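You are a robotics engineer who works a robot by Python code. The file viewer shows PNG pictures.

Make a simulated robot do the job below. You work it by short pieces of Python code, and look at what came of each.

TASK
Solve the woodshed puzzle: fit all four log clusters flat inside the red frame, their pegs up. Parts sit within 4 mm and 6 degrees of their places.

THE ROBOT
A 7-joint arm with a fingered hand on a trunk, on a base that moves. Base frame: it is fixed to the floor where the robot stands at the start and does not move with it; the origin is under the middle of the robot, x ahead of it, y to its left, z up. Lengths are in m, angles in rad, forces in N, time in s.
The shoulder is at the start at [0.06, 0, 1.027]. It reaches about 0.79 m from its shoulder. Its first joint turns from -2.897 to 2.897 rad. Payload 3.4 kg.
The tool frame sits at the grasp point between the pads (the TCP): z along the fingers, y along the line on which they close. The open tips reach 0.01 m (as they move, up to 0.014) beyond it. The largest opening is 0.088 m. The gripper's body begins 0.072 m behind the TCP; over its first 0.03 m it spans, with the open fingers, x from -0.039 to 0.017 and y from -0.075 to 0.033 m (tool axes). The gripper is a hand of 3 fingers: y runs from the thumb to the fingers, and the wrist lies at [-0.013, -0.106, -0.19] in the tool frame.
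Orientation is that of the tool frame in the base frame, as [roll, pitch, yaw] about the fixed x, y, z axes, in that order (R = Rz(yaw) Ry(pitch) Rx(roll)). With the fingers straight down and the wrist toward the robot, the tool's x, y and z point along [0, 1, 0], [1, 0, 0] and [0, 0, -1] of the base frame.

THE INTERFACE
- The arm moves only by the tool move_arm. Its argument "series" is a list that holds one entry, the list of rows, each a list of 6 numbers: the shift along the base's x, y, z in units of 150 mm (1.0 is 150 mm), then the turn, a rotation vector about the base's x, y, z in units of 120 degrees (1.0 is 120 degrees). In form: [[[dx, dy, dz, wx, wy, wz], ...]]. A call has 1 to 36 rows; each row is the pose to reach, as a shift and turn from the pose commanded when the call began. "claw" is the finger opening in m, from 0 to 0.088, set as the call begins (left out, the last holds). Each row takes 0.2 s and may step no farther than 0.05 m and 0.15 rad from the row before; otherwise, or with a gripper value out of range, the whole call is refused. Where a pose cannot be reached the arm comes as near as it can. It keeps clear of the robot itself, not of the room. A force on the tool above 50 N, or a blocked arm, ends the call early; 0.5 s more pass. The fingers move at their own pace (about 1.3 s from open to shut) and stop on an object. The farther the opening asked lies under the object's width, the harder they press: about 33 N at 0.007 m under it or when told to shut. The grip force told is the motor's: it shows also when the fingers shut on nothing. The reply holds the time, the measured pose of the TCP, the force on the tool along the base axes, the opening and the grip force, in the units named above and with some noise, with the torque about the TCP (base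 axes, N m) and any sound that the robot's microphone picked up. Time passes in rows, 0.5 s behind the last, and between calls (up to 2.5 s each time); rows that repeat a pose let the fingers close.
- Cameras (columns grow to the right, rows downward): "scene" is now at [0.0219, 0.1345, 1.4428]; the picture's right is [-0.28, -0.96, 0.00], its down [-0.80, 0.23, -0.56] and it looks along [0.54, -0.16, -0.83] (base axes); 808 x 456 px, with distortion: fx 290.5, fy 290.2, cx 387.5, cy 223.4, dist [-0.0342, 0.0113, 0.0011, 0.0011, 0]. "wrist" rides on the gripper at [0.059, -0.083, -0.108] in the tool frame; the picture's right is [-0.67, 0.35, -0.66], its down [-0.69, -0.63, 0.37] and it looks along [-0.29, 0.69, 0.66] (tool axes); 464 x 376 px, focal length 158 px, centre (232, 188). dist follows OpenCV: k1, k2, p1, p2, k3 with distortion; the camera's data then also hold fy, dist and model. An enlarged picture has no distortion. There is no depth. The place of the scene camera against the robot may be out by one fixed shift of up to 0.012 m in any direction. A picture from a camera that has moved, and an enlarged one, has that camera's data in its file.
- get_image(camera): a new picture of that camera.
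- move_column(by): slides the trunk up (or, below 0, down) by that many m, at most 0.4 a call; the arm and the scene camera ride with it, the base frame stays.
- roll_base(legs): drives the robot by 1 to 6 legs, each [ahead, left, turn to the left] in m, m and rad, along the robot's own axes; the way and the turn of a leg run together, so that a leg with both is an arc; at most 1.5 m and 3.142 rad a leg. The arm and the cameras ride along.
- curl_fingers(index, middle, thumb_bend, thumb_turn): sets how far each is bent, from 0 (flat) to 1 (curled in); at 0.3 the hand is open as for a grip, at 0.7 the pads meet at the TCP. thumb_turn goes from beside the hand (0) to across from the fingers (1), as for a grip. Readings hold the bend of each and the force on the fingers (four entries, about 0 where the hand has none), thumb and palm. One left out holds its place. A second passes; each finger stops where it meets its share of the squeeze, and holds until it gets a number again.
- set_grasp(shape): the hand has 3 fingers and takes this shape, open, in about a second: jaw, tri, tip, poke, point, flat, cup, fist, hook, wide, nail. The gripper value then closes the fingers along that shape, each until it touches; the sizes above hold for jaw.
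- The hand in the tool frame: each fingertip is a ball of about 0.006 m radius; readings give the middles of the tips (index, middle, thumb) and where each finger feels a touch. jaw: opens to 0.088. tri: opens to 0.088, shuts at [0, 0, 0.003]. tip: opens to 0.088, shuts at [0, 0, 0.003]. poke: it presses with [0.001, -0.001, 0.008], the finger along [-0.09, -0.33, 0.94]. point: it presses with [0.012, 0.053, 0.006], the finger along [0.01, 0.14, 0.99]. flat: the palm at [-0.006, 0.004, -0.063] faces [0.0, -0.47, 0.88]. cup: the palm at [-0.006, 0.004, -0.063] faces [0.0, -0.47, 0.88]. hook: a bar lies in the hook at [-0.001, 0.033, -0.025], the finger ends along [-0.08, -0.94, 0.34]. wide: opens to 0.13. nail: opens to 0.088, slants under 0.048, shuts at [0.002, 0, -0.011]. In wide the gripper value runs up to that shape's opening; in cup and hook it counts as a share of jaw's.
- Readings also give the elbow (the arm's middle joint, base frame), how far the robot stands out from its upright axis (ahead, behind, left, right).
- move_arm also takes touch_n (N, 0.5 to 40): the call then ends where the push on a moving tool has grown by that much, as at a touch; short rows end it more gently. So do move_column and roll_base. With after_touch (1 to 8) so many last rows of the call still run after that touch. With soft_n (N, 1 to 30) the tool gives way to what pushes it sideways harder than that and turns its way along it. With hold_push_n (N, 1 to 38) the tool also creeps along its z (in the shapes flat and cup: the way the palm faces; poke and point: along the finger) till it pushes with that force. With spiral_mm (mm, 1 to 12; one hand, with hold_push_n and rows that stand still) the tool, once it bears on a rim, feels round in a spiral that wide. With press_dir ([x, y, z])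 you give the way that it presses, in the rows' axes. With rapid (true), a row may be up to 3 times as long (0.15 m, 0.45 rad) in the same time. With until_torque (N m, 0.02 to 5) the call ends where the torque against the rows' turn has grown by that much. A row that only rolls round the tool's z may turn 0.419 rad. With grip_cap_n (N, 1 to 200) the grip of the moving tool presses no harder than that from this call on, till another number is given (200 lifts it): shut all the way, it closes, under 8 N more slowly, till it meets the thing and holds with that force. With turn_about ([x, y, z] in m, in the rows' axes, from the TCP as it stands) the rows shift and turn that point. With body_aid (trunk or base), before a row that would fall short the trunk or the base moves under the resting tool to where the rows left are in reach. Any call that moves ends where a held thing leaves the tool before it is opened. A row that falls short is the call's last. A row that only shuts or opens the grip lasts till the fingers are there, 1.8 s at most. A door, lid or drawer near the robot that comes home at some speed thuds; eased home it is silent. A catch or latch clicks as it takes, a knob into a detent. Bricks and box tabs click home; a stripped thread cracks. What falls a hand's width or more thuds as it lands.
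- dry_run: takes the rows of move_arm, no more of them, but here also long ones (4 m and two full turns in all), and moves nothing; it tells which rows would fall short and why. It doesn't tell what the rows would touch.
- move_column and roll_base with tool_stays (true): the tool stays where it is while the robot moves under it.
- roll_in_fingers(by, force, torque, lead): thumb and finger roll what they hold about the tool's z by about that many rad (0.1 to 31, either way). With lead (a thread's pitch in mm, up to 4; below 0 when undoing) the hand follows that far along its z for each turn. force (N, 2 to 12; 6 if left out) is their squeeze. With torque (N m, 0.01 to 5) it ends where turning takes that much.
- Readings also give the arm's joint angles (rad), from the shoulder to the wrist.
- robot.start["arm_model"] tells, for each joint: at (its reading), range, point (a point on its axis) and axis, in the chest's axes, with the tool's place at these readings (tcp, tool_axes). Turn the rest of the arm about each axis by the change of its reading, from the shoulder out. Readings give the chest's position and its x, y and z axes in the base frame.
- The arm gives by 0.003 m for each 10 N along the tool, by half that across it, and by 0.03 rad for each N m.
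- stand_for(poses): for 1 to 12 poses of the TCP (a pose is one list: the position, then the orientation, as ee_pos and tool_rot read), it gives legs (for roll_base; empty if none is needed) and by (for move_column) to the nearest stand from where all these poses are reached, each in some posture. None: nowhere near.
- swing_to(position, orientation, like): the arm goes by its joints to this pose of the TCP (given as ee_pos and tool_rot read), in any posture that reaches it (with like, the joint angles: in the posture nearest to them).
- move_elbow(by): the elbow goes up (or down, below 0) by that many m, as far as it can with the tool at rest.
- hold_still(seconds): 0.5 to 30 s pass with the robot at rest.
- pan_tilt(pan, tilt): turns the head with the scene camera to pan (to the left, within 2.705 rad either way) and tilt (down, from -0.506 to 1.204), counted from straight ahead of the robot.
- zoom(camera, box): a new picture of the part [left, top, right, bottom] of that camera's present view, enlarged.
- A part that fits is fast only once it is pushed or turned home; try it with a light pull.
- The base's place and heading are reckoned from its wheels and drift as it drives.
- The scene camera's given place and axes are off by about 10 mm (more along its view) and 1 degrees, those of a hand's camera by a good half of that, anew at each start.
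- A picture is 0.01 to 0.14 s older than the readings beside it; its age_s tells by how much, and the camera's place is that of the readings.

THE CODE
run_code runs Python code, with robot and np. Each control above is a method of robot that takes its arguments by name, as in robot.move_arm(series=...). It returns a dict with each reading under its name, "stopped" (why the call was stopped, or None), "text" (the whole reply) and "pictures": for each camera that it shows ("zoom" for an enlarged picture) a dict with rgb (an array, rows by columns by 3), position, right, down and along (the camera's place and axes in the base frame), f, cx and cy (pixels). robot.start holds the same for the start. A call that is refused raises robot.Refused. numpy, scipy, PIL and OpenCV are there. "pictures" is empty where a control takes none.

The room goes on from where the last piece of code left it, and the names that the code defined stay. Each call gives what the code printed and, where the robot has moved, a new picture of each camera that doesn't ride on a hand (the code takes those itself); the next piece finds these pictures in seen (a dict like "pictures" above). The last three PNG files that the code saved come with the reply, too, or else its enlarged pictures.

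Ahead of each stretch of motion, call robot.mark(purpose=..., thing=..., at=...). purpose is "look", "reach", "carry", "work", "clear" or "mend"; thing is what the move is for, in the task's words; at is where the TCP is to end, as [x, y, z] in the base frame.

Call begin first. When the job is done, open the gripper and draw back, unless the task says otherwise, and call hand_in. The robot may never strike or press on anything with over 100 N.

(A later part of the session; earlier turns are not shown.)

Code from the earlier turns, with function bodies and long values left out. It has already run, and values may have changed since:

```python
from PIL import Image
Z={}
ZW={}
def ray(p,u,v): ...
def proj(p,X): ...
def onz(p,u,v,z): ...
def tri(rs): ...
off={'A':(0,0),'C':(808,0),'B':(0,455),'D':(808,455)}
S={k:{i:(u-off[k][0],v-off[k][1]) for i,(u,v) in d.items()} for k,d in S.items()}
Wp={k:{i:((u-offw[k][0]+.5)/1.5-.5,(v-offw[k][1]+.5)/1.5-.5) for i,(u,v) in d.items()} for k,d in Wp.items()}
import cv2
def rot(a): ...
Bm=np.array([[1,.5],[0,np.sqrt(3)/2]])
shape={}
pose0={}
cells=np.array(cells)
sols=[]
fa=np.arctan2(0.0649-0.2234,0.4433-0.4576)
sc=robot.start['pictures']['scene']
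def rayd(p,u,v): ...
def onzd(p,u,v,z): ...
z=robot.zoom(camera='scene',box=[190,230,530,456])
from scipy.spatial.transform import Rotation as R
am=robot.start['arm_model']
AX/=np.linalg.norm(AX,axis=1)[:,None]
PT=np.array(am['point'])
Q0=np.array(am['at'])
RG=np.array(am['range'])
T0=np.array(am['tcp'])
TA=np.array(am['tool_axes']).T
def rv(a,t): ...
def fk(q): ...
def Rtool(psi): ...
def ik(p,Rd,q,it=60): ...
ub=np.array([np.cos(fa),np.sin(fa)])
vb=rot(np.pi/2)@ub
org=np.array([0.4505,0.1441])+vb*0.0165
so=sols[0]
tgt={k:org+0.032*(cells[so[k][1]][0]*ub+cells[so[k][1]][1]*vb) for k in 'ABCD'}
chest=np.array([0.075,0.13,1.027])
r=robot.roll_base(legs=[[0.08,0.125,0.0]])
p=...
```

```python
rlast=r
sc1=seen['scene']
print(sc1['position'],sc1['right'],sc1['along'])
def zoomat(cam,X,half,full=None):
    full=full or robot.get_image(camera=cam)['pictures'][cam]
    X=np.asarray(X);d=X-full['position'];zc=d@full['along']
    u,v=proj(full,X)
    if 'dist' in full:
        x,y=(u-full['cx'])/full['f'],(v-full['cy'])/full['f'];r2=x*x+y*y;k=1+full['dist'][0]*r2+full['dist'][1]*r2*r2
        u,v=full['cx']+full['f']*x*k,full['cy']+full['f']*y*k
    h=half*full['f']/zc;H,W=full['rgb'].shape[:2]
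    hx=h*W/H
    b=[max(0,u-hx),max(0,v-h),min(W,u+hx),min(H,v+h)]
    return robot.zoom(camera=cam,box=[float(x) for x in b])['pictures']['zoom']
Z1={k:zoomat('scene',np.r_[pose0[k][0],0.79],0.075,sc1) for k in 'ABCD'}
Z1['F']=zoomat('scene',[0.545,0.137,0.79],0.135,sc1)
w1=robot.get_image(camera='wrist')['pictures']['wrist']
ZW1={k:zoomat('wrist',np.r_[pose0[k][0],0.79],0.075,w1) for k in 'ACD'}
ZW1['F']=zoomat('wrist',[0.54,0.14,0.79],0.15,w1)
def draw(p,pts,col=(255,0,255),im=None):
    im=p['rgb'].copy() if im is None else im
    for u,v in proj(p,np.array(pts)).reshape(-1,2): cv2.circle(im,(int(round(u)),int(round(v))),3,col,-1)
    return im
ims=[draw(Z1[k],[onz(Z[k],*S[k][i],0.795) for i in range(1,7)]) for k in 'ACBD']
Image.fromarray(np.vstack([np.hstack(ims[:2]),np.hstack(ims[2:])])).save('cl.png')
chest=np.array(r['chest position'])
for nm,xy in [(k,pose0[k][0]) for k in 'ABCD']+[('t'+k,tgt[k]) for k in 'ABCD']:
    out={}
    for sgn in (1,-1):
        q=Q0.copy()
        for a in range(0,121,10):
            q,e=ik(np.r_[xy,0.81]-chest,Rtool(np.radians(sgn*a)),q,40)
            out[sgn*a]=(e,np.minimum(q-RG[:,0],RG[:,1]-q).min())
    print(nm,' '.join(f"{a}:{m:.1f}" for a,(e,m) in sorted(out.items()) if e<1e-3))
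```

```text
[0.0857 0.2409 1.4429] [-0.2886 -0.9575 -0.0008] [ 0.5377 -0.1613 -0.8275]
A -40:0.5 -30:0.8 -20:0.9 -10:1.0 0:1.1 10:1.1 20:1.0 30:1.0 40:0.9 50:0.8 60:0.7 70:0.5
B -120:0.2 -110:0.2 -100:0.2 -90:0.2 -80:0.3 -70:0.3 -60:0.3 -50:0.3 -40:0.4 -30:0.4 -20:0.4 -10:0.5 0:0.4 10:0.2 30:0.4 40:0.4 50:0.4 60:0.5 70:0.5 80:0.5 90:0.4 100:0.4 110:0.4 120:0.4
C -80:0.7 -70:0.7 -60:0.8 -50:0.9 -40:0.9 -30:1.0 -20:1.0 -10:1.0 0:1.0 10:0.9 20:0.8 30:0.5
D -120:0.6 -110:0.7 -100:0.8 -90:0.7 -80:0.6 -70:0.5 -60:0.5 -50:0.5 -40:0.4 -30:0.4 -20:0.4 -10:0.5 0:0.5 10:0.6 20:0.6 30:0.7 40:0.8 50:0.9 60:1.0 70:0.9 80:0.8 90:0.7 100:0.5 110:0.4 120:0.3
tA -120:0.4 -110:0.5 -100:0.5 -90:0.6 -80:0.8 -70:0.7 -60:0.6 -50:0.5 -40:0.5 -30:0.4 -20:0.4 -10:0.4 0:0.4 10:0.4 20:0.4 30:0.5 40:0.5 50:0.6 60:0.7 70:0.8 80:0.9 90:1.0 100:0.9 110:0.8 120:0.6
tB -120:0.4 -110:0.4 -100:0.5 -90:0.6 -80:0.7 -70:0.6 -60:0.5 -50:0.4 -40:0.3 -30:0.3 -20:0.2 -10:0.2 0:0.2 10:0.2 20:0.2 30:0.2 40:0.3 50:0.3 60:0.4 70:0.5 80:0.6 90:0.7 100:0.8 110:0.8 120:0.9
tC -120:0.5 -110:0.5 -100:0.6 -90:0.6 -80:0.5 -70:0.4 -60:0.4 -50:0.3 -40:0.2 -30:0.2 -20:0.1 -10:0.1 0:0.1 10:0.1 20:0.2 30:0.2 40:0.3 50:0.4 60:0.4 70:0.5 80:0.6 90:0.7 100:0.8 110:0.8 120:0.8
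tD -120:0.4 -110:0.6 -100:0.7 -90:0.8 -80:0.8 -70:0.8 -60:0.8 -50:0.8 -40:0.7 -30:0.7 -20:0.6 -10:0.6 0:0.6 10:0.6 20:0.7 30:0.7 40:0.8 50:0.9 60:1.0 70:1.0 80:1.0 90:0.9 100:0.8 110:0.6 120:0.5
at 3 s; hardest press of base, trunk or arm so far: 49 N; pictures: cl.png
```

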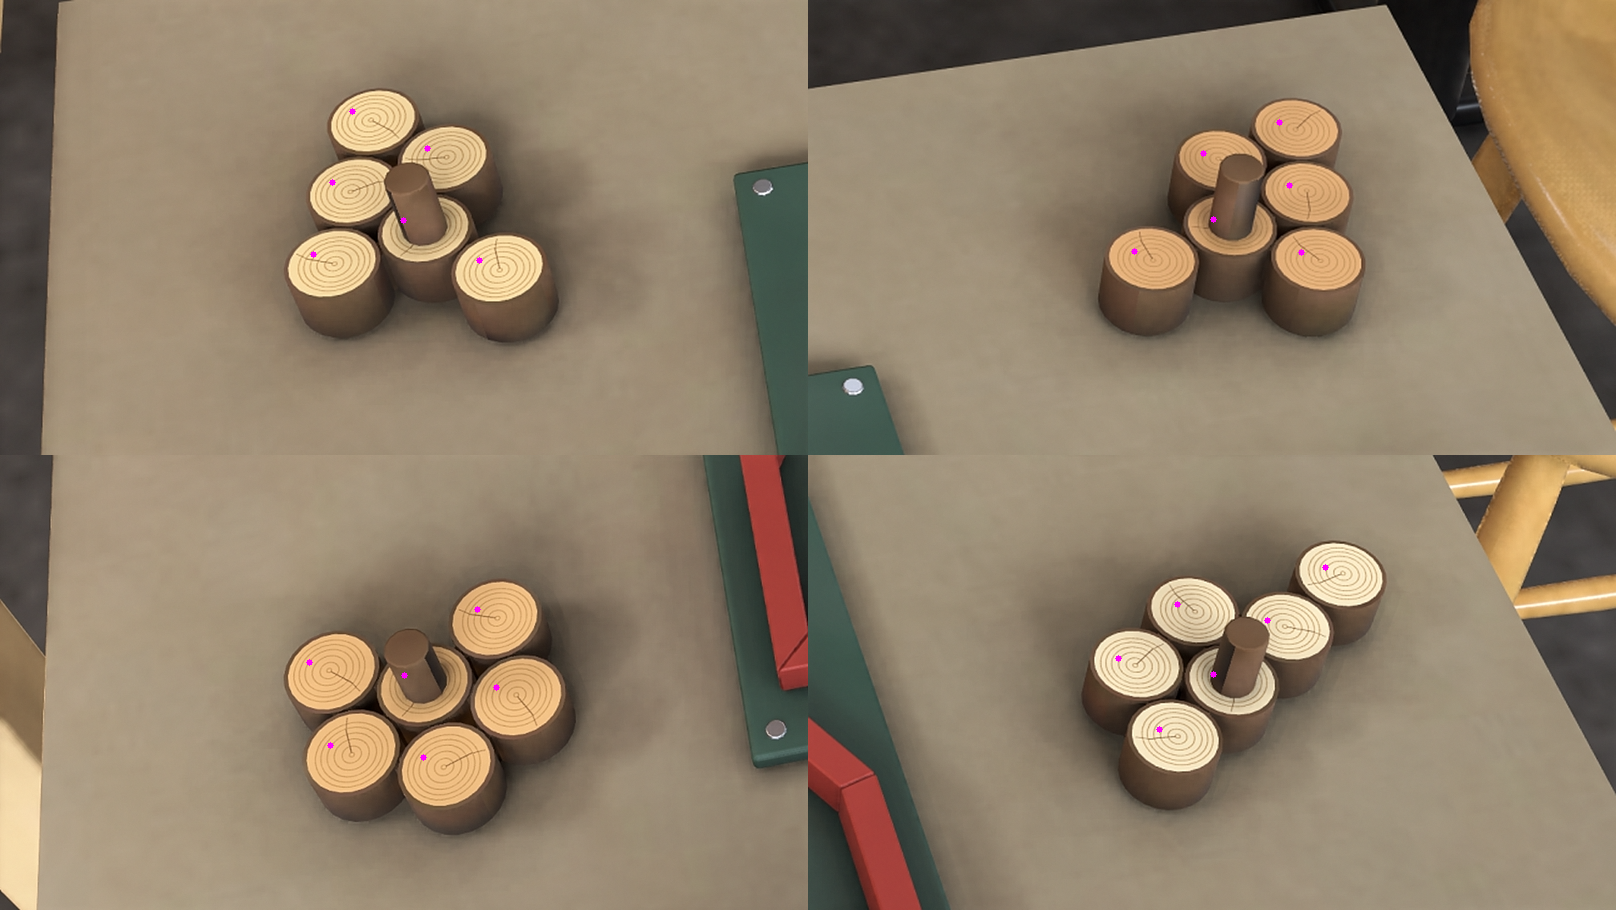

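```python
src=r'''
from scipy.ndimage import map_coordinates, gaussian_filter
LXY={k:shape[k]@Bm.T for k in 'ABCD'}
WN=np.array([[0,-1],[1,0],[np.cos(np.pi/6),.5],[-np.cos(np.pi/6),.5],[-1,0]],float)
WD=np.array([0,2,1.5*np.sqrt(3),1.5*np.sqrt(3),2])
def fcorn(pitch,w):
    d=WD*pitch+w
    return np.array([np.linalg.solve(WN[[i-1,i]],d[[i-1,i]]) for i in range(5)])  # corner i lies between wall i-1 and i
def rvm(v):
    t=np.linalg.norm(v)
    return np.eye(3) if t<1e-12 else rv(v/t,t)
def camof(P,V):
    p=V['pic'];Rc=np.stack([p['right'],p['down'],p['along']],1);U,_,Vt=np.linalg.svd(Rc);Rc=U@Vt
    o=np.array(p['position'],float);c=P['cam_'+V['cam']]
    o=o+Rc@c[:3];Rc=Rc@rvm(c[3:])
    n=P.get('n_'+V['g'])
    if n is not None:
        pv=V.get('pivot',o);Rn=rvm(n[3:]);o=pv+Rn@(o-pv)+n[:3];Rc=Rn@Rc
    if V.get('stand0'):
        b=P['b0'];Rb=rvm(np.array([b[3],b[4],b[2]]));o=Rb@o+np.array([b[0],b[1],0]);Rc=Rb@Rc
    return dict(position=o,right=Rc[:,0],down=Rc[:,1],along=Rc[:,2],f=p['f'],cx=p['cx']+P['pp'][0],cy=p['cy']+P['pp'][0],rgb=p['rgb'])
def objT(P,name):
    # pose of the top of the peg log
    a=P[name]
    if len(a)==3:
        z=P['zt'][0]+P['lh'][0] if name[1]=='0' else P['zb'][0]+P['lh'][0]
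        return np.array([a[0],a[1],z]),rv(np.array([0,0,1.]),a[2])
    return a[:3],rvm(np.array([a[4],a[5],0]))@rv(np.array([0,0,1.]),a[3])
def logpts(P,name,li,ang,rad=None,dz=0):
    t,Ro=objT(P,name);rad=P['rl'][0] if rad is None else rad
    xy=LXY[name[0]][li]*P['pitch'][0]+rad*np.stack([np.cos(ang),np.sin(ang)],-1)
    return t+np.c_[xy,np.full(len(xy),dz)]@Ro.T
def framepts(P,cam,wi,side,s):
    # side 0 inner, 1 outer; silhouette line of the wall
    a=P['F'];Rf=rot(a[2]);w=P['fw'][0];th=P['ft'][0];rr=P['rr'][0]
    ci,co=fcorn(P['pitch'][0],w),fcorn(P['pitch'][0],w+th)
    c=np.where(side[:,None,None]==0,ci[None],co[None]);n=len(wi)
    xy=c[np.arange(n),wi]*(1-s[:,None])+c[np.arange(n),(wi+1)%5]*s[:,None]
    xy=xy@Rf.T+a[:2];nn=(WN[wi]@Rf.T)*np.where(side==0,-1,1)[:,None]
    hd=((cam['position'][:2]-xy)*nn).sum(1);face=hd>0
    z=np.where(face,P['zb'][0],P['zf'][0]);vd=cam['position'][2]-z
    L=np.hypot(hd,vd);cs,sn=vd/L,np.abs(hd)/L
    rr=np.where(face,P['rr'][1],rr)
    xy=xy-nn*(rr*(1-cs))[:,None];z=z+np.where(face,1,-1)*rr*(1-sn)
    return np.c_[xy,z],nn
def samp(img,uv): return np.stack([map_coordinates(img[...,c],[uv[...,1],uv[...,0]],order=1,mode='nearest') for c in range(3)],-1)
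def findedge(val,ts,hw):
    # falling step along axis 1
    k=np.r_[np.ones(hw),0,-np.ones(hw)]/hw
    g=np.stack([np.correlate(v,k,'same') for v in val]);g[:,:hw]=0;g[:,-hw:]=0
    j=g.argmax(1);out=np.full(len(val),np.nan)
    for i,jj in enumerate(j):
        if jj<=hw or jj>=len(ts)-hw-1: continue
        seg=val[i,jj-hw:jj+hw+1];hi=seg[:max(1,hw//2)].mean();lo=seg[-max(1,hw//2):].mean()
        if hi-lo<1e-6: continue
        m=(hi+lo)/2;cr=np.nonzero((seg[:-1]>=m)&(seg[1:]<m))[0]
        if len(cr)==0: continue
        c=cr[np.abs(cr-hw).argmin()]
        out[i]=ts[jj-hw+c]+(seg[c]-m)/(seg[c]-seg[c+1])*(ts[1]-ts[0])
    return out,g.max(1),j
def extract(P,V,rng):
    cam=camof(P,V);img=V['pic']['rgb'].astype(float);H,W=img.shape[:2];obs=[]
    for name in V['objs']:
        if name=='F':
            wi=np.repeat(np.arange(5),2*24);side=np.tile(np.repeat([0,1],24),5);s=np.tile(np.linspace(.1,.9,24),10)
            X,nn=framepts(P,cam,wi,side,s);X2,_=framepts(P,cam,wi,side,s+.01);Xo=X+np.c_[nn,np.zeros(len(nn))]*.001;key=(wi,side,s)
        else:
            li=np.repeat(np.arange(6),40);ang=np.tile(np.linspace(0,2*np.pi,40,endpoint=False),6)
            X=logpts(P,name,li,ang);X2=logpts(P,name,li,ang+.02);Xo=logpts(P,name,li,ang,P['rl'][0]+.001);key=(li,ang)
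        dep=(X-cam['position'])@cam['along']
        uv=proj(cam,X);t=proj(cam,X2)-uv;t/=np.linalg.norm(t,axis=1)[:,None];n=np.c_[t[:,1],-t[:,0]]
        o=((proj(cam,Xo)-uv)*n).sum(1);n*=np.sign(o)[:,None];ppm=np.median(cam['f']/np.abs(dep))*.001
        rp=max(2.5,rng*ppm);hw=int(max(4,round(0.9*ppm*2)));ts=np.arange(-int(rp*2)-hw-1,int(rp*2)+hw+2)*.5
        pts=uv[:,None]+n[:,None]*ts[None,:,None]
        col=(samp(img,pts)+samp(img,pts+t[:,None]*.8)+samp(img,pts-t[:,None]*.8))/3
        if name=='F': val=(col[...,0]-col[...,1])/(col[...,0]+col[...,1]+20)*200
        else: val=col@np.array([.4,.5,.1])
        d,g,j=findedge(val,ts,hw);ii=np.arange(len(d))
        ci=col[ii,np.clip(j-hw,0,len(ts)-1)];co=col[ii,np.clip(j+hw,0,len(ts)-1)]
        ok=np.isfinite(d)&(dep>.03)&(uv[:,0]>4)&(uv[:,0]<W-5)&(uv[:,1]>4)&(uv[:,1]<H-5)
        if name=='F': ok&=(g>40)&(ci[:,0]>1.7*ci[:,1])&(co[:,1]>co[:,0]*1.05)&(co[:,2]<co[:,1]*1.03)
        else: ok&=(g>35)&(ci[:,0]>135)&(ci[:,0]>ci[:,2]*1.12)&(co[:,0]>co[:,2]*1.1)&(co[:,0]<ci[:,0]*.78)
        if ok.sum()>=8: obs.append(dict(name=name,key=tuple(a[ok] for a in key),uv=(uv+n*d[:,None])[ok],n=n[ok],ppm=ppm))
    V['obs']=obs
def vres(P,V):
    cam=camof(P,V);out=[]
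    for o in V['obs']:
        X=framepts(P,cam,*o['key'])[0] if o['name']=='F' else logpts(P,o['name'],*o['key'])
        out.append(((proj(cam,X)-o['uv'])*o['n']).sum(1)/max(.5,.12*o['ppm']))
    for fn,uv,sg in V.get('pts',[]): out.append((proj(cam,fn(P))-np.array(uv))/sg)
    return np.concatenate(out) if out else np.zeros(0)
def solve(P,views,free,prior,iters=6,extra=None,c=1.5):
    idx=[(k,i) for k in free for i in range(len(P[k]))]
    def uses(V,k):
        if k.startswith('n_'): return k=='n_'+V['g']
        if k.startswith('cam_'): return k=='cam_'+V['cam']
        if k=='b0': return bool(V.get('stand0'))
        if k[0] in 'ABCDF': return k in V['objs']
        return True
    for it in range(iters):
        Hs=np.zeros((len(idx),)*2);gs=np.zeros(len(idx))
        blocks=[(lambda V=V:vres(P,V),V) for V in views]+([(lambda:extra(P),None)] if extra else [])
        for fn,V in blocks:
            r0=fn()
            if len(r0)==0: continue
            w=1/(1+(r0/c)**2)*0.25 if V is not None else np.ones(len(r0))
            J=np.zeros((len(r0),len(idx)))
            for j,(k,i) in enumerate(idx):
                if V is not None and not uses(V,k): continue
                P[k][i]+=1e-6;J[:,j]=(fn()-r0)/1e-6;P[k][i]-=1e-6
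            Hs+=J.T@(J*w[:,None]);gs+=J.T@(w*r0)
        for j,(k,i) in enumerate(idx):
            if k in prior:
                m,sg=prior[k];m=np.broadcast_to(m,P[k].shape)[i];sg=np.broadcast_to(sg,P[k].shape)[i]
                Hs[j,j]+=1/sg**2;gs[j]+=(P[k][i]-m)/sg**2
            else: Hs[j,j]+=1
        dx=-np.linalg.solve(Hs,gs)
        for j,(k,i) in enumerate(idx): P[k][i]+=dx[j]
    sd=np.sqrt(np.diag(np.linalg.inv(Hs)));out={}
    for j,(k,i) in enumerate(idx): out.setdefault(k,[]).append(sd[j])
    return {k:np.array(v) for k,v in out.items()}
def overlay(P,V,sc=1,extra=()):
    cam=camof(P,V);im=V['pic']['rgb'].copy()
    if sc!=1: im=cv2.resize(im,None,fx=sc,fy=sc,interpolation=cv2.INTER_CUBIC)
    def poly(X,col,cl=True):
        if ((X-cam['position'])@cam['along']).min()<.02: return
        cv2.polylines(im,[np.round(((proj(cam,X)+.5)*sc-.5)*16).astype(np.int32)],cl,col,1,cv2.LINE_AA,4)
    for name in list(V['objs'])+list(extra):
        if name=='F':
            for w in (P['fw'][0],P['fw'][0]+P['ft'][0]):
                c=fcorn(P['pitch'][0],w)@rot(P['F'][2]).T+P['F'][:2];poly(np.c_[c,np.full(5,P['zf'][0])],(0,255,255))
        else:
            a=np.linspace(0,2*np.pi,40)
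            for li in range(6): poly(logpts(P,name,np.full(40,li),a),(0,80,255))
    for o in V.get('obs',[]):
        for u,v in (o['uv']+.5)*sc-.5: cv2.circle(im,(int(round(u)),int(round(v))),1,(255,0,255),-1)
    return im
def sheet(ims,n,fn):
    h=max(i.shape[0] for i in ims);w=max(i.shape[1] for i in ims)
    ims=[np.pad(i,((0,h-i.shape[0]),(0,w-i.shape[1]),(0,0))) for i in ims]
    while len(ims)%n: ims.append(ims[0]*0)
    Image.fromarray(np.vstack([np.hstack(ims[i:i+n]) for i in range(0,len(ims),n)])).save(fn)
'''
exec(src)
A_=lambda *a:np.array(a,float)
P=dict(cam_scene=np.zeros(6),cam_wrist=np.zeros(6),b0=A_(-.004,-.006,0,0,0),pp=A_(0),pitch=A_(.032),rl=A_(.014),zt=A_(.77),lh=A_(.025),zb=A_(.778),zf=A_(.793),fw=A_(.0165),ft=A_(.014),rr=A_(.001,.001))
for k in 'ABCD': P[k+'0']=np.r_[pose0[k][0]+[-.004,-.006],pose0[k][1]]
P['F']=np.r_[org+[-.004,-.006],fa]
views=[]
for k in 'ABCDF':
    nm=[k+'0'] if k!='F' else ['F']
    views.append(dict(pic=Z[k],cam='scene',g='s0',stand0=True,objs=nm))
    views.append(dict(pic=Z1[k],cam='scene',g='s1',objs=nm))
    if k in ZW:
        views.append(dict(pic=ZW[k],cam='wrist',g='w0',stand0=True,objs=nm))
        views.append(dict(pic=ZW1[k],cam='wrist',g='w1',objs=nm))
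# seed with the hand-picked centres
for V in views:
    V['obs']=[];k=V['objs'][0][0]
    if V['g'] in('s0','w0') and k!='F':
        D_=S[k] if V['g']=='s0' else Wp[k]
        V['pts']=[(lambda P,k=k,i=i:logpts(P,k+'0',np.array([i-1]),np.zeros(1),0)[0],uv,2.) for i,uv in D_.items() if i!='p']
prior=dict(cam_scene=(0,A_(.01,.01,.014,.015,.015,.015)),cam_wrist=(0,A_(.004,.004,.006,.008,.008,.008)),b0=(0,A_(.008,.008,.01,.001,.001)),rr=(.001,.0005),lh=(.025,.00001),pp=(0,.001))
sd=solve(P,views,['cam_scene','cam_wrist','A0','B0','C0','D0','zt','pitch'],prior,8,c=5)
print({k:P[k] for k in sd})
sheet([overlay(P,V) for V in views if V['cam']=='wrist'],4,'ow.png')
sheet([overlay(P,V) for V in views if V['g']=='s1'],2,'os.png')
```

```text
{'cam_scene': array([0.0012, 0.0037, 0.0011, 0.0009, 0.013 , 0.0058]), 'cam_wrist': array([ 0.0004, -0.0005,  0.0001,  0.0025,  0.0001, -0.0019]), 'A0': array([ 0.6678,  0.3083, -0.3316]), 'B0': array([0.4512, 0.3258, 0.0689]), 'C0': array([ 0.6684, -0.1173, -0.3005]), 'D0': array([ 0.4952, -0.0883,  0.    ]), 'zt': array([0.7909]), 'pitch': array([0.0306])}
at 3 s; hardest press of base, trunk or arm so far: 49 N; pictures: ow.png, os.png
```

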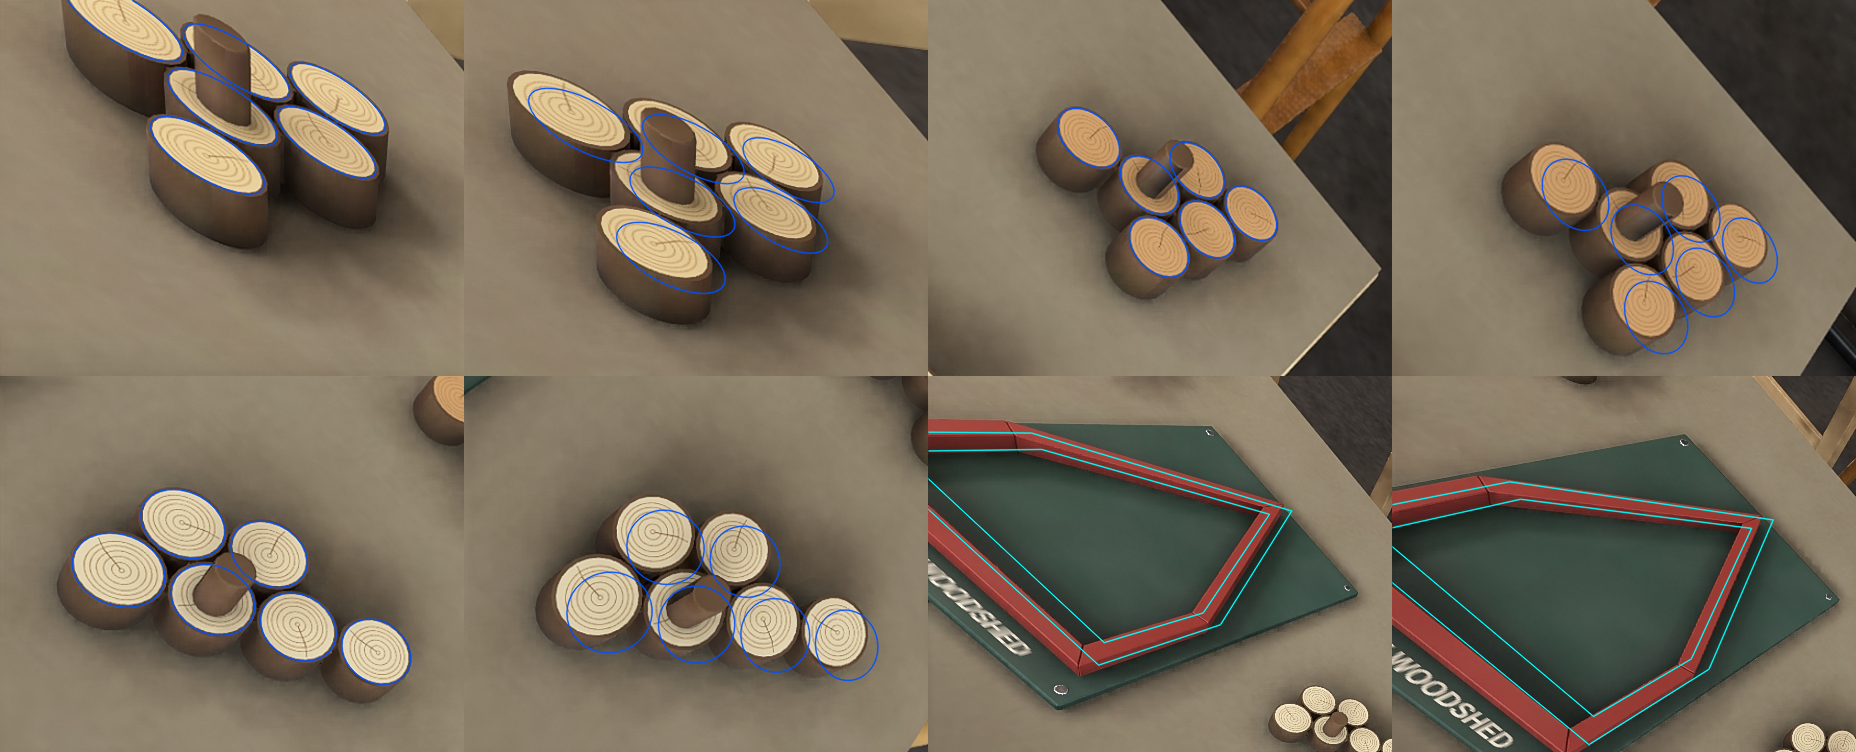

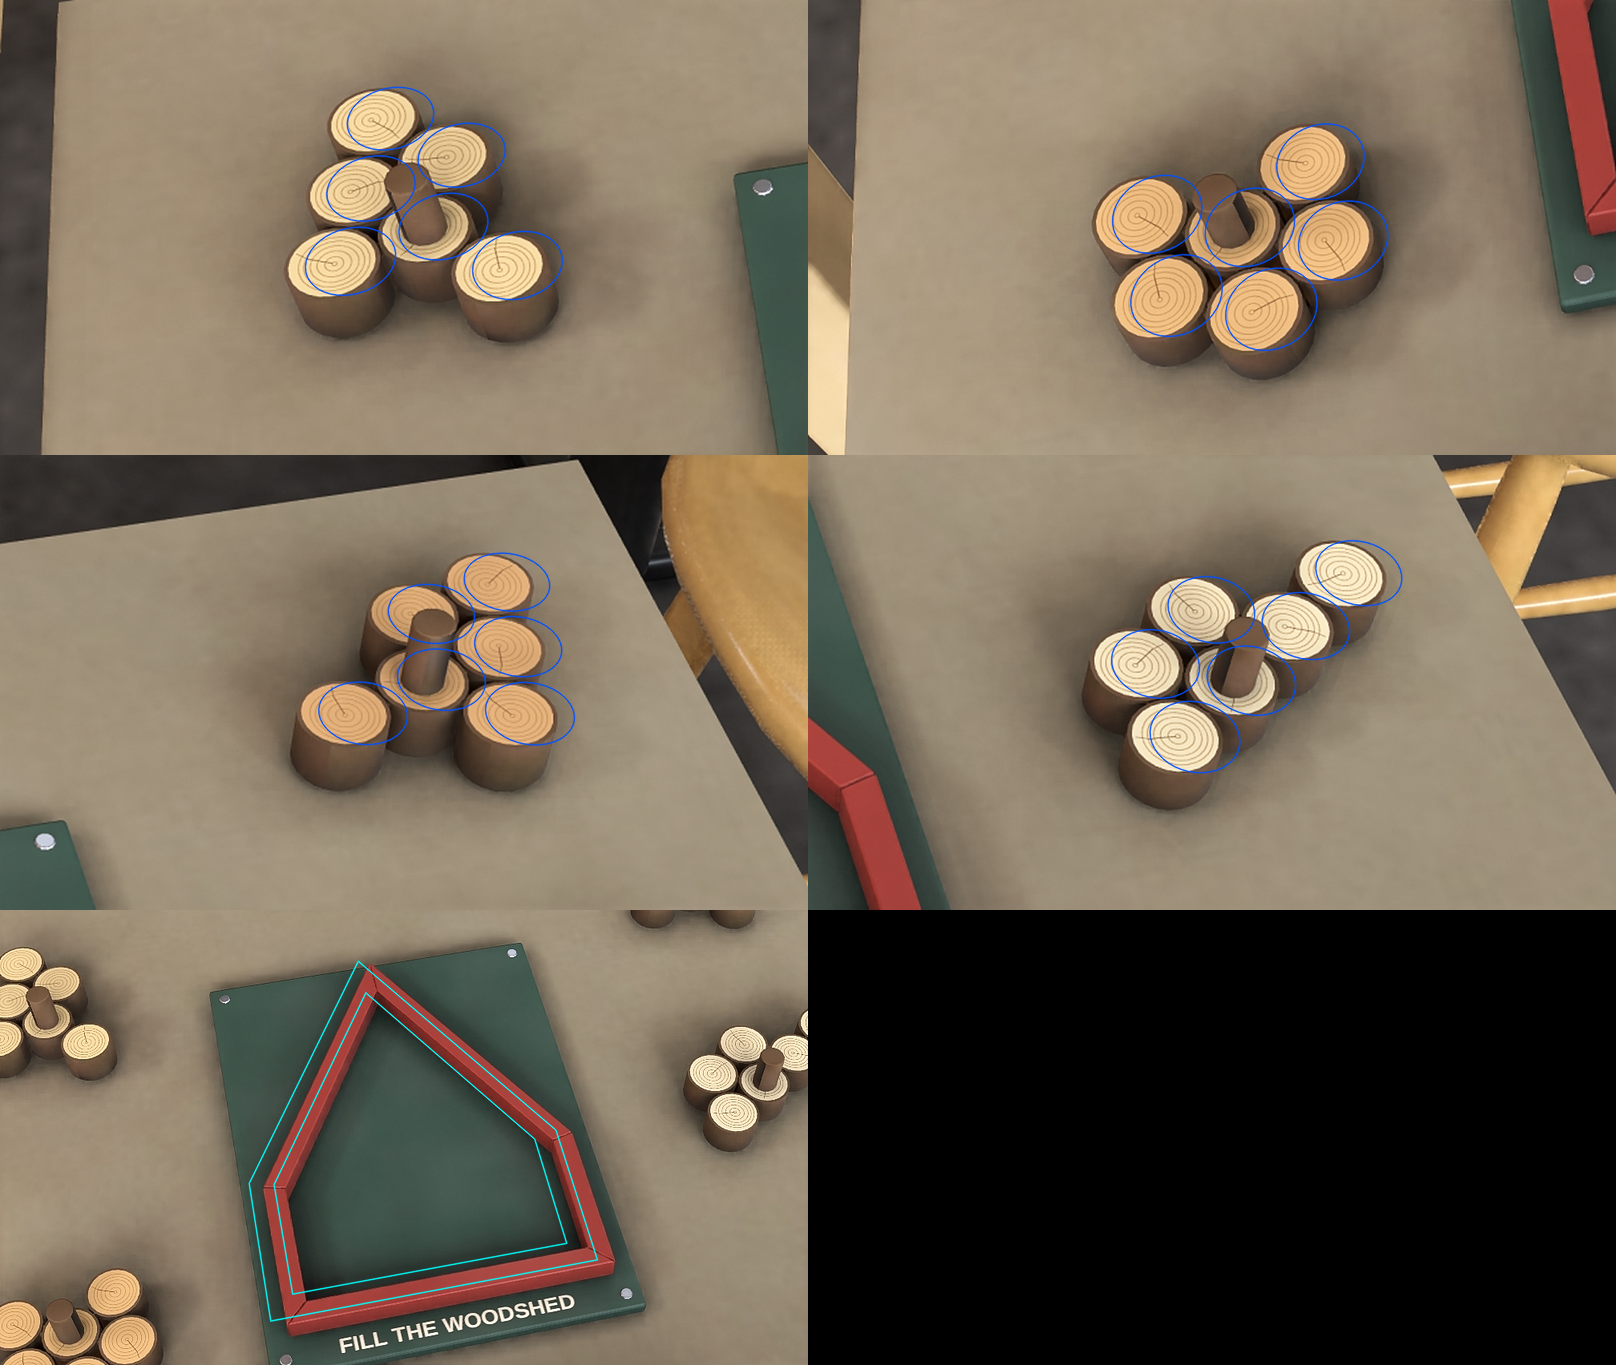

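```python
S1={'A':{1:(371,120),2:(446,157),3:(351,191),5:(334,263),6:(499,269)},'C':{1:(1297,128),3:(1307,191),5:(1153,260),6:(1320,260)},
'B':{1:(497,617),2:(330,670),4:(517,695),5:(352,754),6:(444,766)},'D':{1:(1342,572),2:(1194,611),3:(1285,626),4:(1136,664),6:(1177,736)}}
W1={'A':{5:(570-464,110),6:(657-464,243),1:(775-464,156),2:(765-464,208)},'C':{5:(1564-1392,179),6:(1645-1392,301),3:(1696-1392,270),1:(1739-1392,236)},
'D':{4:(653-464,531-376),6:(600-464,596-376),2:(734-464,548-376),3:(764-464,621-376),1:(836-464,632-376)}}
def fc(P,i,outer=0,z=None):
    c=fcorn(P['pitch'][0],P['fw'][0]+outer*P['ft'][0])[i]@rot(P['F'][2]).T+P['F'][:2];return np.r_[c,P['zf'][0] if z is None else z]
for V in views:
    k=V['objs'][0][0]
    if k!='F' and V['g'] in('s1','w1'):
        D_={i:(u-off[k][0],v-off[k][1]) for i,(u,v) in S1[k].items()} if V['g']=='s1' else W1[k]
        V['pts']=[(lambda P,k=k,i=i:logpts(P,k+'0',np.array([i-1]),np.zeros(1),0)[0],uv,2.) for i,uv in D_.items()]
    if k=='F':
        D_={'s0':{0:(275,342),1:(523,302),2:(503,210),3:(368,83),4:(268,248)},'s1':{0:(305,1300-910),1:(589,1247-910),2:(552,1140-910),3:(376,990-910),4:(287,1188-910)},
        'w0':{1:(232/1.5,(968-564)/1.5),2:(399/1.5,(919-564)/1.5),3:(503/1.5,(762-564)/1.5)},'w1':{3:(1741-1392,525-376),2:(1679-1392,665-376)}}[V['g']]
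        V['pts']=[(lambda P,i=i:fc(P,i),uv,2.) for i,uv in D_.items()]
P['zf'][0]=.81
sd=solve(P,views,['cam_scene','cam_wrist','b0','A0','B0','C0','D0','zt','pitch','F','zf','fw'],prior,8,c=5)
P['zb'][0]=P['zf'][0]-.014;P['rl'][0]=P['pitch'][0]*.44;P['ft'][0]=.012
for g in('s0','s1','w0','w1'): P['n_'+g]=np.zeros(6);prior['n_'+g]=(0,A_(.0004,.0004,.0004,.0012,.0012,.0012))
FREE=['cam_scene','cam_wrist','b0','A0','B0','C0','D0','zt','pitch','F','zf','fw','zb','ft','rl','rr']+['n_'+g for g in('s0','s1','w0','w1')]
for V in views: V['pts']=[]
for rng in (3,1.5,1):
    for V in views: extract(P,V,rng)
    sd=solve(P,views,FREE,prior,4)
for k in FREE: print(k,P[k],sd[k])
print([round(float(np.median(np.abs(vres(P,V)))),2) for V in views])
sheet([overlay(P,V) for V in views if V['cam']=='wrist'],4,'ow.png')
sheet([overlay(P,V) for V in views if V['g']=='s1'],2,'os.png')
```

```text
cam_scene [0.0015 0.0052 0.0051 0.0016 0.0145 0.0046] [0.0059 0.0048 0.0108 0.001  0.004  0.0057]
cam_wrist [ 0.0007 -0.0007 -0.0004 -0.0004 -0.0017 -0.0039] [0.0038 0.0037 0.0058 0.0046 0.0027 0.0046]
b0 [-0.0024 -0.0001  0.0016 -0.0001  0.0004] [0.0021 0.0031 0.0011 0.0007 0.0007]
A0 [ 0.6645  0.3119 -0.3328] [0.0114 0.0094 0.0069]
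B0 [0.4499 0.3289 0.0765] [0.0066 0.0095 0.0069]
C0 [ 0.6669 -0.1103 -0.3019] [0.0114 0.0059 0.0069]
D0 [ 0.4948 -0.0817 -0.0047] [0.0073 0.005  0.0069]
zt [0.792] [0.0121]
pitch [0.0303] [0.0008]
F [ 0.4407  0.1319 -1.6526] [0.0062 0.0051 0.0069]
zf [0.8192] [0.012]
fw [0.015] [0.0004]
zb [0.8049] [0.0124]
ft [0.0132] [0.0004]
rl [0.0134] [0.0004]
rr [0.0011 0.0014] [0.0004 0.0004]
n_s0 [ 0.0001  0.0001  0.     -0.0002  0.0001 -0.0005] [0.0004 0.0004 0.0003 0.0009 0.0009 0.001 ]
n_s1 [-0.0001 -0.0001 -0.      0.0002 -0.0001  0.0004] [0.0004 0.0004 0.0003 0.0009 0.0009 0.001 ]
n_w0 [-0.0001 -0.0001 -0.0003  0.     -0.0005  0.001 ] [0.0004 0.0004 0.0003 0.0009 0.001  0.001 ]
n_w1 [ 0.0001  0.0001  0.0003 -0.0001  0.0005 -0.0009] [0.0004 0.0004 0.0003 0.0009 0.001  0.001 ]
[0.21, 0.2, 0.24, 0.22, 0.25, 0.19, 0.27, 0.23, 0.3, 0.24, 0.25, 0.18, 0.27, 0.21, 0.17, 0.16, 0.26, 0.35]
at 3 s; hardest press of base, trunk or arm so far: 49 N; pictures: ow.png, os.png
```

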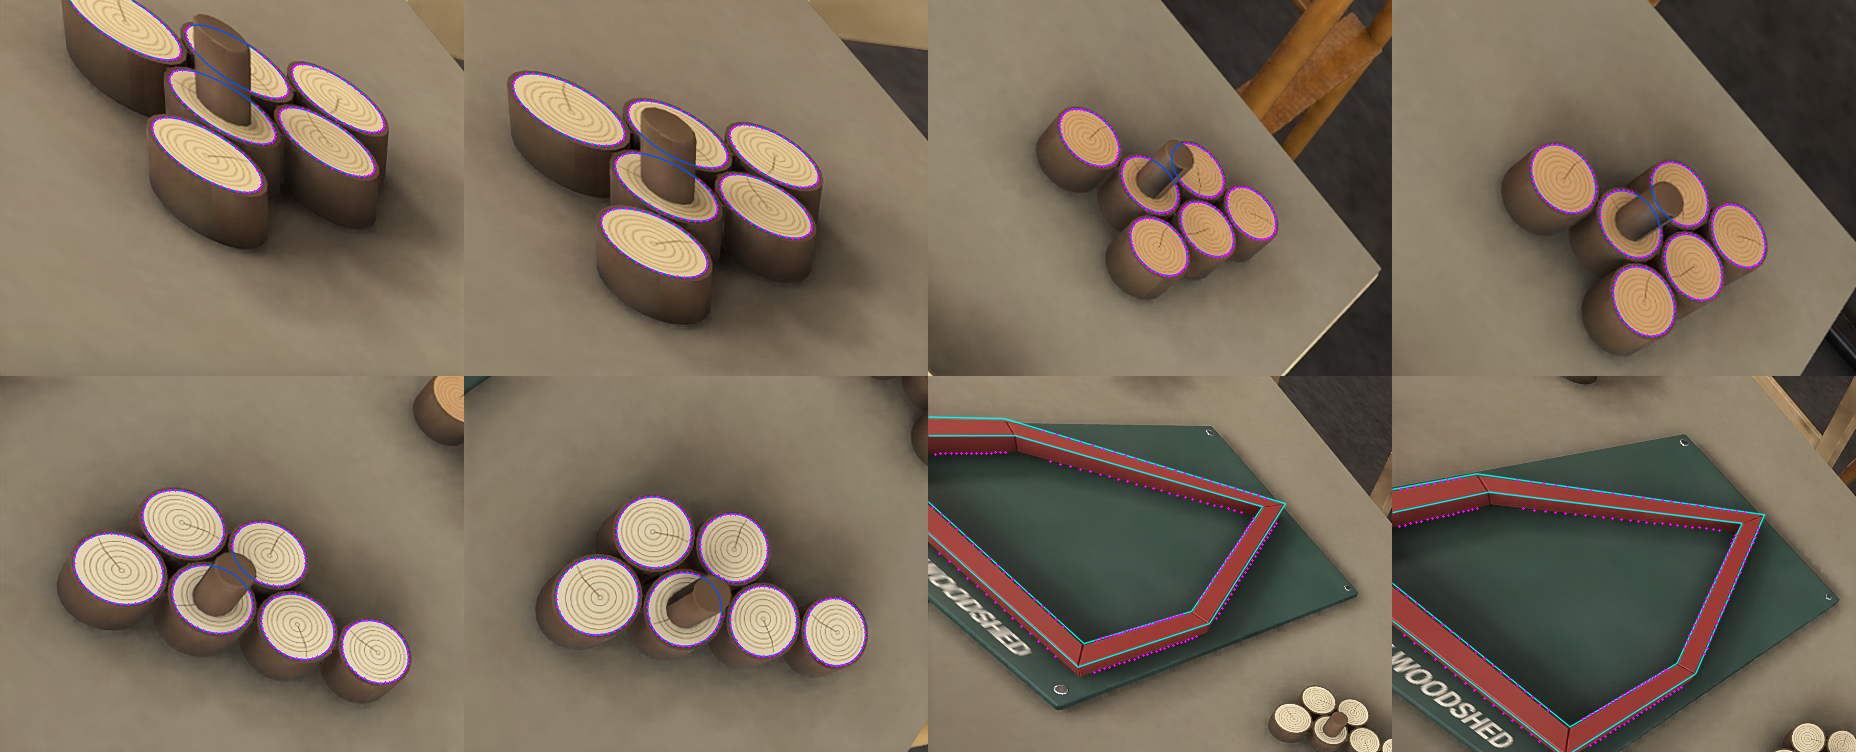

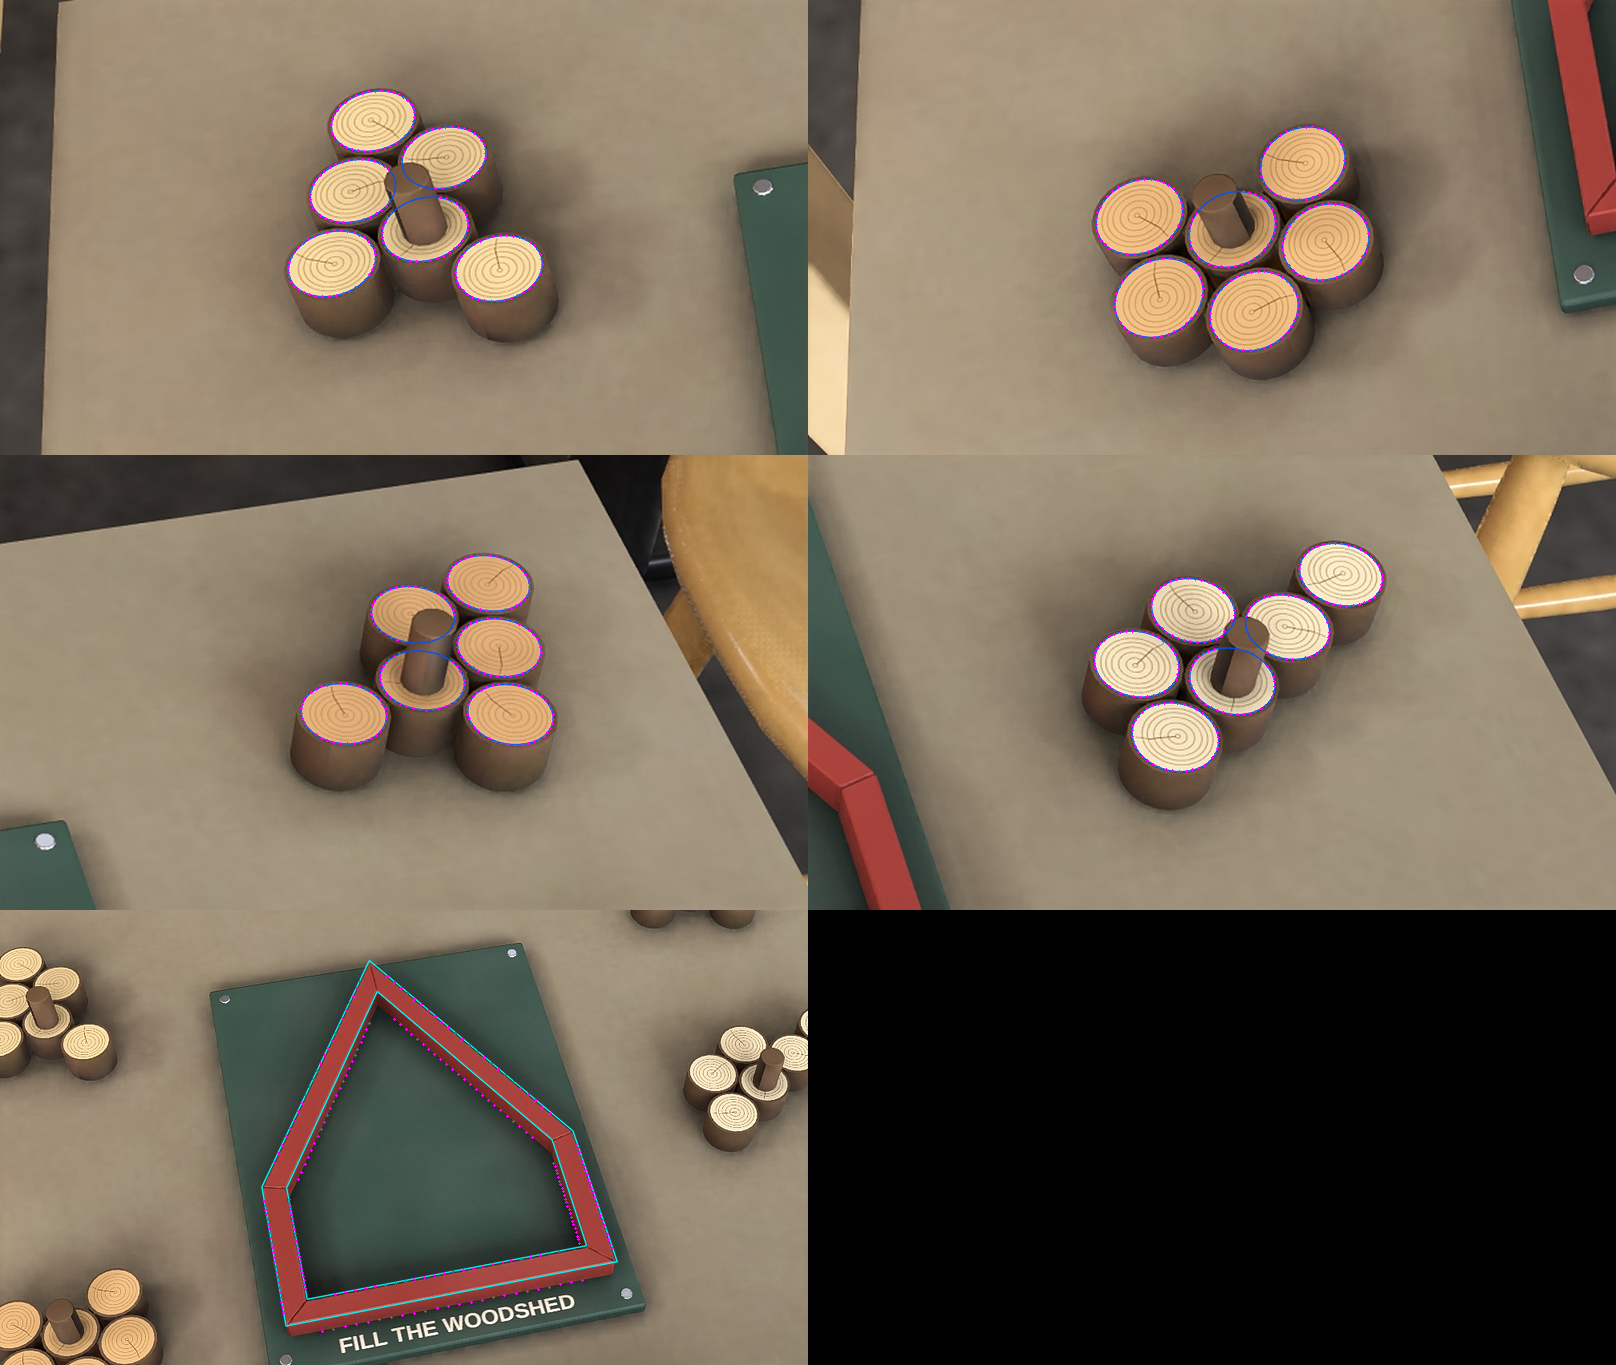

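```python
src2=r'''
def Rof(r): return R.from_euler('xyz',r['tool_rot']).as_matrix()
def psiof(Rm): return np.arctan2(Rm[1,1],Rm[0,1])
def mkrows(poses):
    return [[float(x) for x in np.r_[(p-CMD[0])/.15,R.from_matrix(Rm@CMD[1].T).as_rotvec()/(2*np.pi/3)]] for p,Rm in poses]
def smooth(n):
    t=np.arange(1,n+1)/n;return 0.65*(3*t**2-2*t**3)+0.35*t
def path(ways,n=None,vmax=.04,wmax=.135):
    # ways: list of (pos, psi); a rounded path through them from the commanded pose
    pts=np.array([np.r_[CMD[0],psiof(CMD[1])]]+[np.r_[p,a] for p,a in ways])
    for _ in range(3):
        if len(pts)<3: break
        new=[pts[0]]
        for i in range(len(pts)-1):
            a,b=pts[i],pts[i+1]
            if i>0: new.append(.75*a+.25*b)
            if i<len(pts)-2: new.append(.25*a+.75*b)
        pts=np.array(new+[pts[-1]])
    d=np.diff(pts,axis=0);L=np.r_[0,np.cumsum(np.maximum(np.linalg.norm(d[:,:3],axis=1)/vmax,np.abs(d[:,3])/wmax)+1e-9)]
    n=n or max(2,int(np.ceil(L[-1]*1.33)))
    s=smooth(n)*L[-1];q=np.stack([np.interp(s,L,pts[:,i]) for i in range(4)],1)
    return [(x[:3],Rtool(x[3])) for x in q]
def go(poses,show=True,**kw):
    global CMD,rlast
    r=robot.move_arm(series=[mkrows(poses)],**kw);rlast=r
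    if r['stopped']: CMD=[np.array(r['ee_pos']),Rof(r)]
    else: CMD=[poses[-1][0].copy(),poses[-1][1].copy()]
    if show:
        print({k:r[k] for k in ['time_s','ee_pos','tool_rot','force','torque','grip_width','gripper_force','joint angles','stopped']})
        print('psi',round(np.degrees(psiof(Rof(r))),2),'|',' / '.join(r['text'].split('\n')[17:]))
    return r
def shoot(g,targets,cam='wrist'):
    full=robot.get_image(camera=cam)['pictures'][cam];out=[]
    P['n_'+g]=np.zeros(6);prior['n_'+g]=(0,A_(.0004,.0004,.0004,.0012,.0012,.0012));FULL[g]=full
    for X,half,objs in targets:
        d=np.array(X)-full['position'];u,v=proj(full,X);H,W=full['rgb'].shape[:2]
        if d@full['along']<.03 or not(-20<u<W+20 and -20<v<H+20): continue
        try: pic=zoomat(cam,X,half,full)
        except robot.Refused as e: print(e);continue
        V=dict(pic=pic,cam=cam,g=g,objs=list(objs),obs=[])
        if cam=='wrist': V['pivot']=np.array(rlast['ee_pos'])
        out.append(V)
    return out
def cen(name):
    if name=='F': return np.r_[P['F'][:2]+rot(P['F'][2])@[0,.075],P['zf'][0]]
    return logpts(P,name,np.arange(6),np.zeros(6),0).mean(0)
'''
exec(src2);FULL={}
CMD=[np.array(rlast['ee_pos']),Rof(rlast)]
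pD=np.r_[P['D0'][:2],0.89]
ps=path([(pD,np.radians(75))])
print(len(ps),robot.dry_run(series=[mkrows(ps)])['text'])
robot.mark(purpose='reach',thing='pale log cluster (near right)',at=pD.tolist())
r=go(ps,claw=0.045)
nv=shoot('w2',[(cen('D0'),.065,['D0']),(cen('C0'),.07,['C0']),(cen('A0'),.07,['A0']),(cen('B0'),.07,['B0']),(cen('F'),.15,['F'])])
sheet([FULL['w2']['rgb']]+[overlay(P,V) for V in nv],3,'ow.png')
```

```text
13 every row is in reach
fingertips at the last pose, as now bent (base frame): [[0.507, -0.031, 0.887], [0.521, -0.034, 0.886], [0.486, -0.128, 0.888]]
{'time_s': 6.1, 'ee_pos': [0.4987, -0.0804, 0.8887], 'tool_rot': [3.139, 0.001, 2.881], 'force': [-0.2, 0.3, -0.2], 'torque': [0.0, 0.01, 0.0], 'grip_width': 0.0439, 'gripper_force': 0.1, 'joint angles': [0.532, 0.648, -0.199, 1.496, 0.705, 1.4, -2.295], 'stopped': None}
psi 75.07 | chest position: [0.0651, 0.1092, 1.0265] / chest axes: [[1.0, -0.009, 0.0002], [0.009, 1.0, 0.0], [-0.0002, 0.0, 1.0]] / head pan, tilt: [-0.283, 0.976] / hardest press of base, trunk or arm so far: 49 N / stops so far: 1
at 6 s; hardest press of base, trunk or arm so far: 49 N; pictures: scene, ow.png
```

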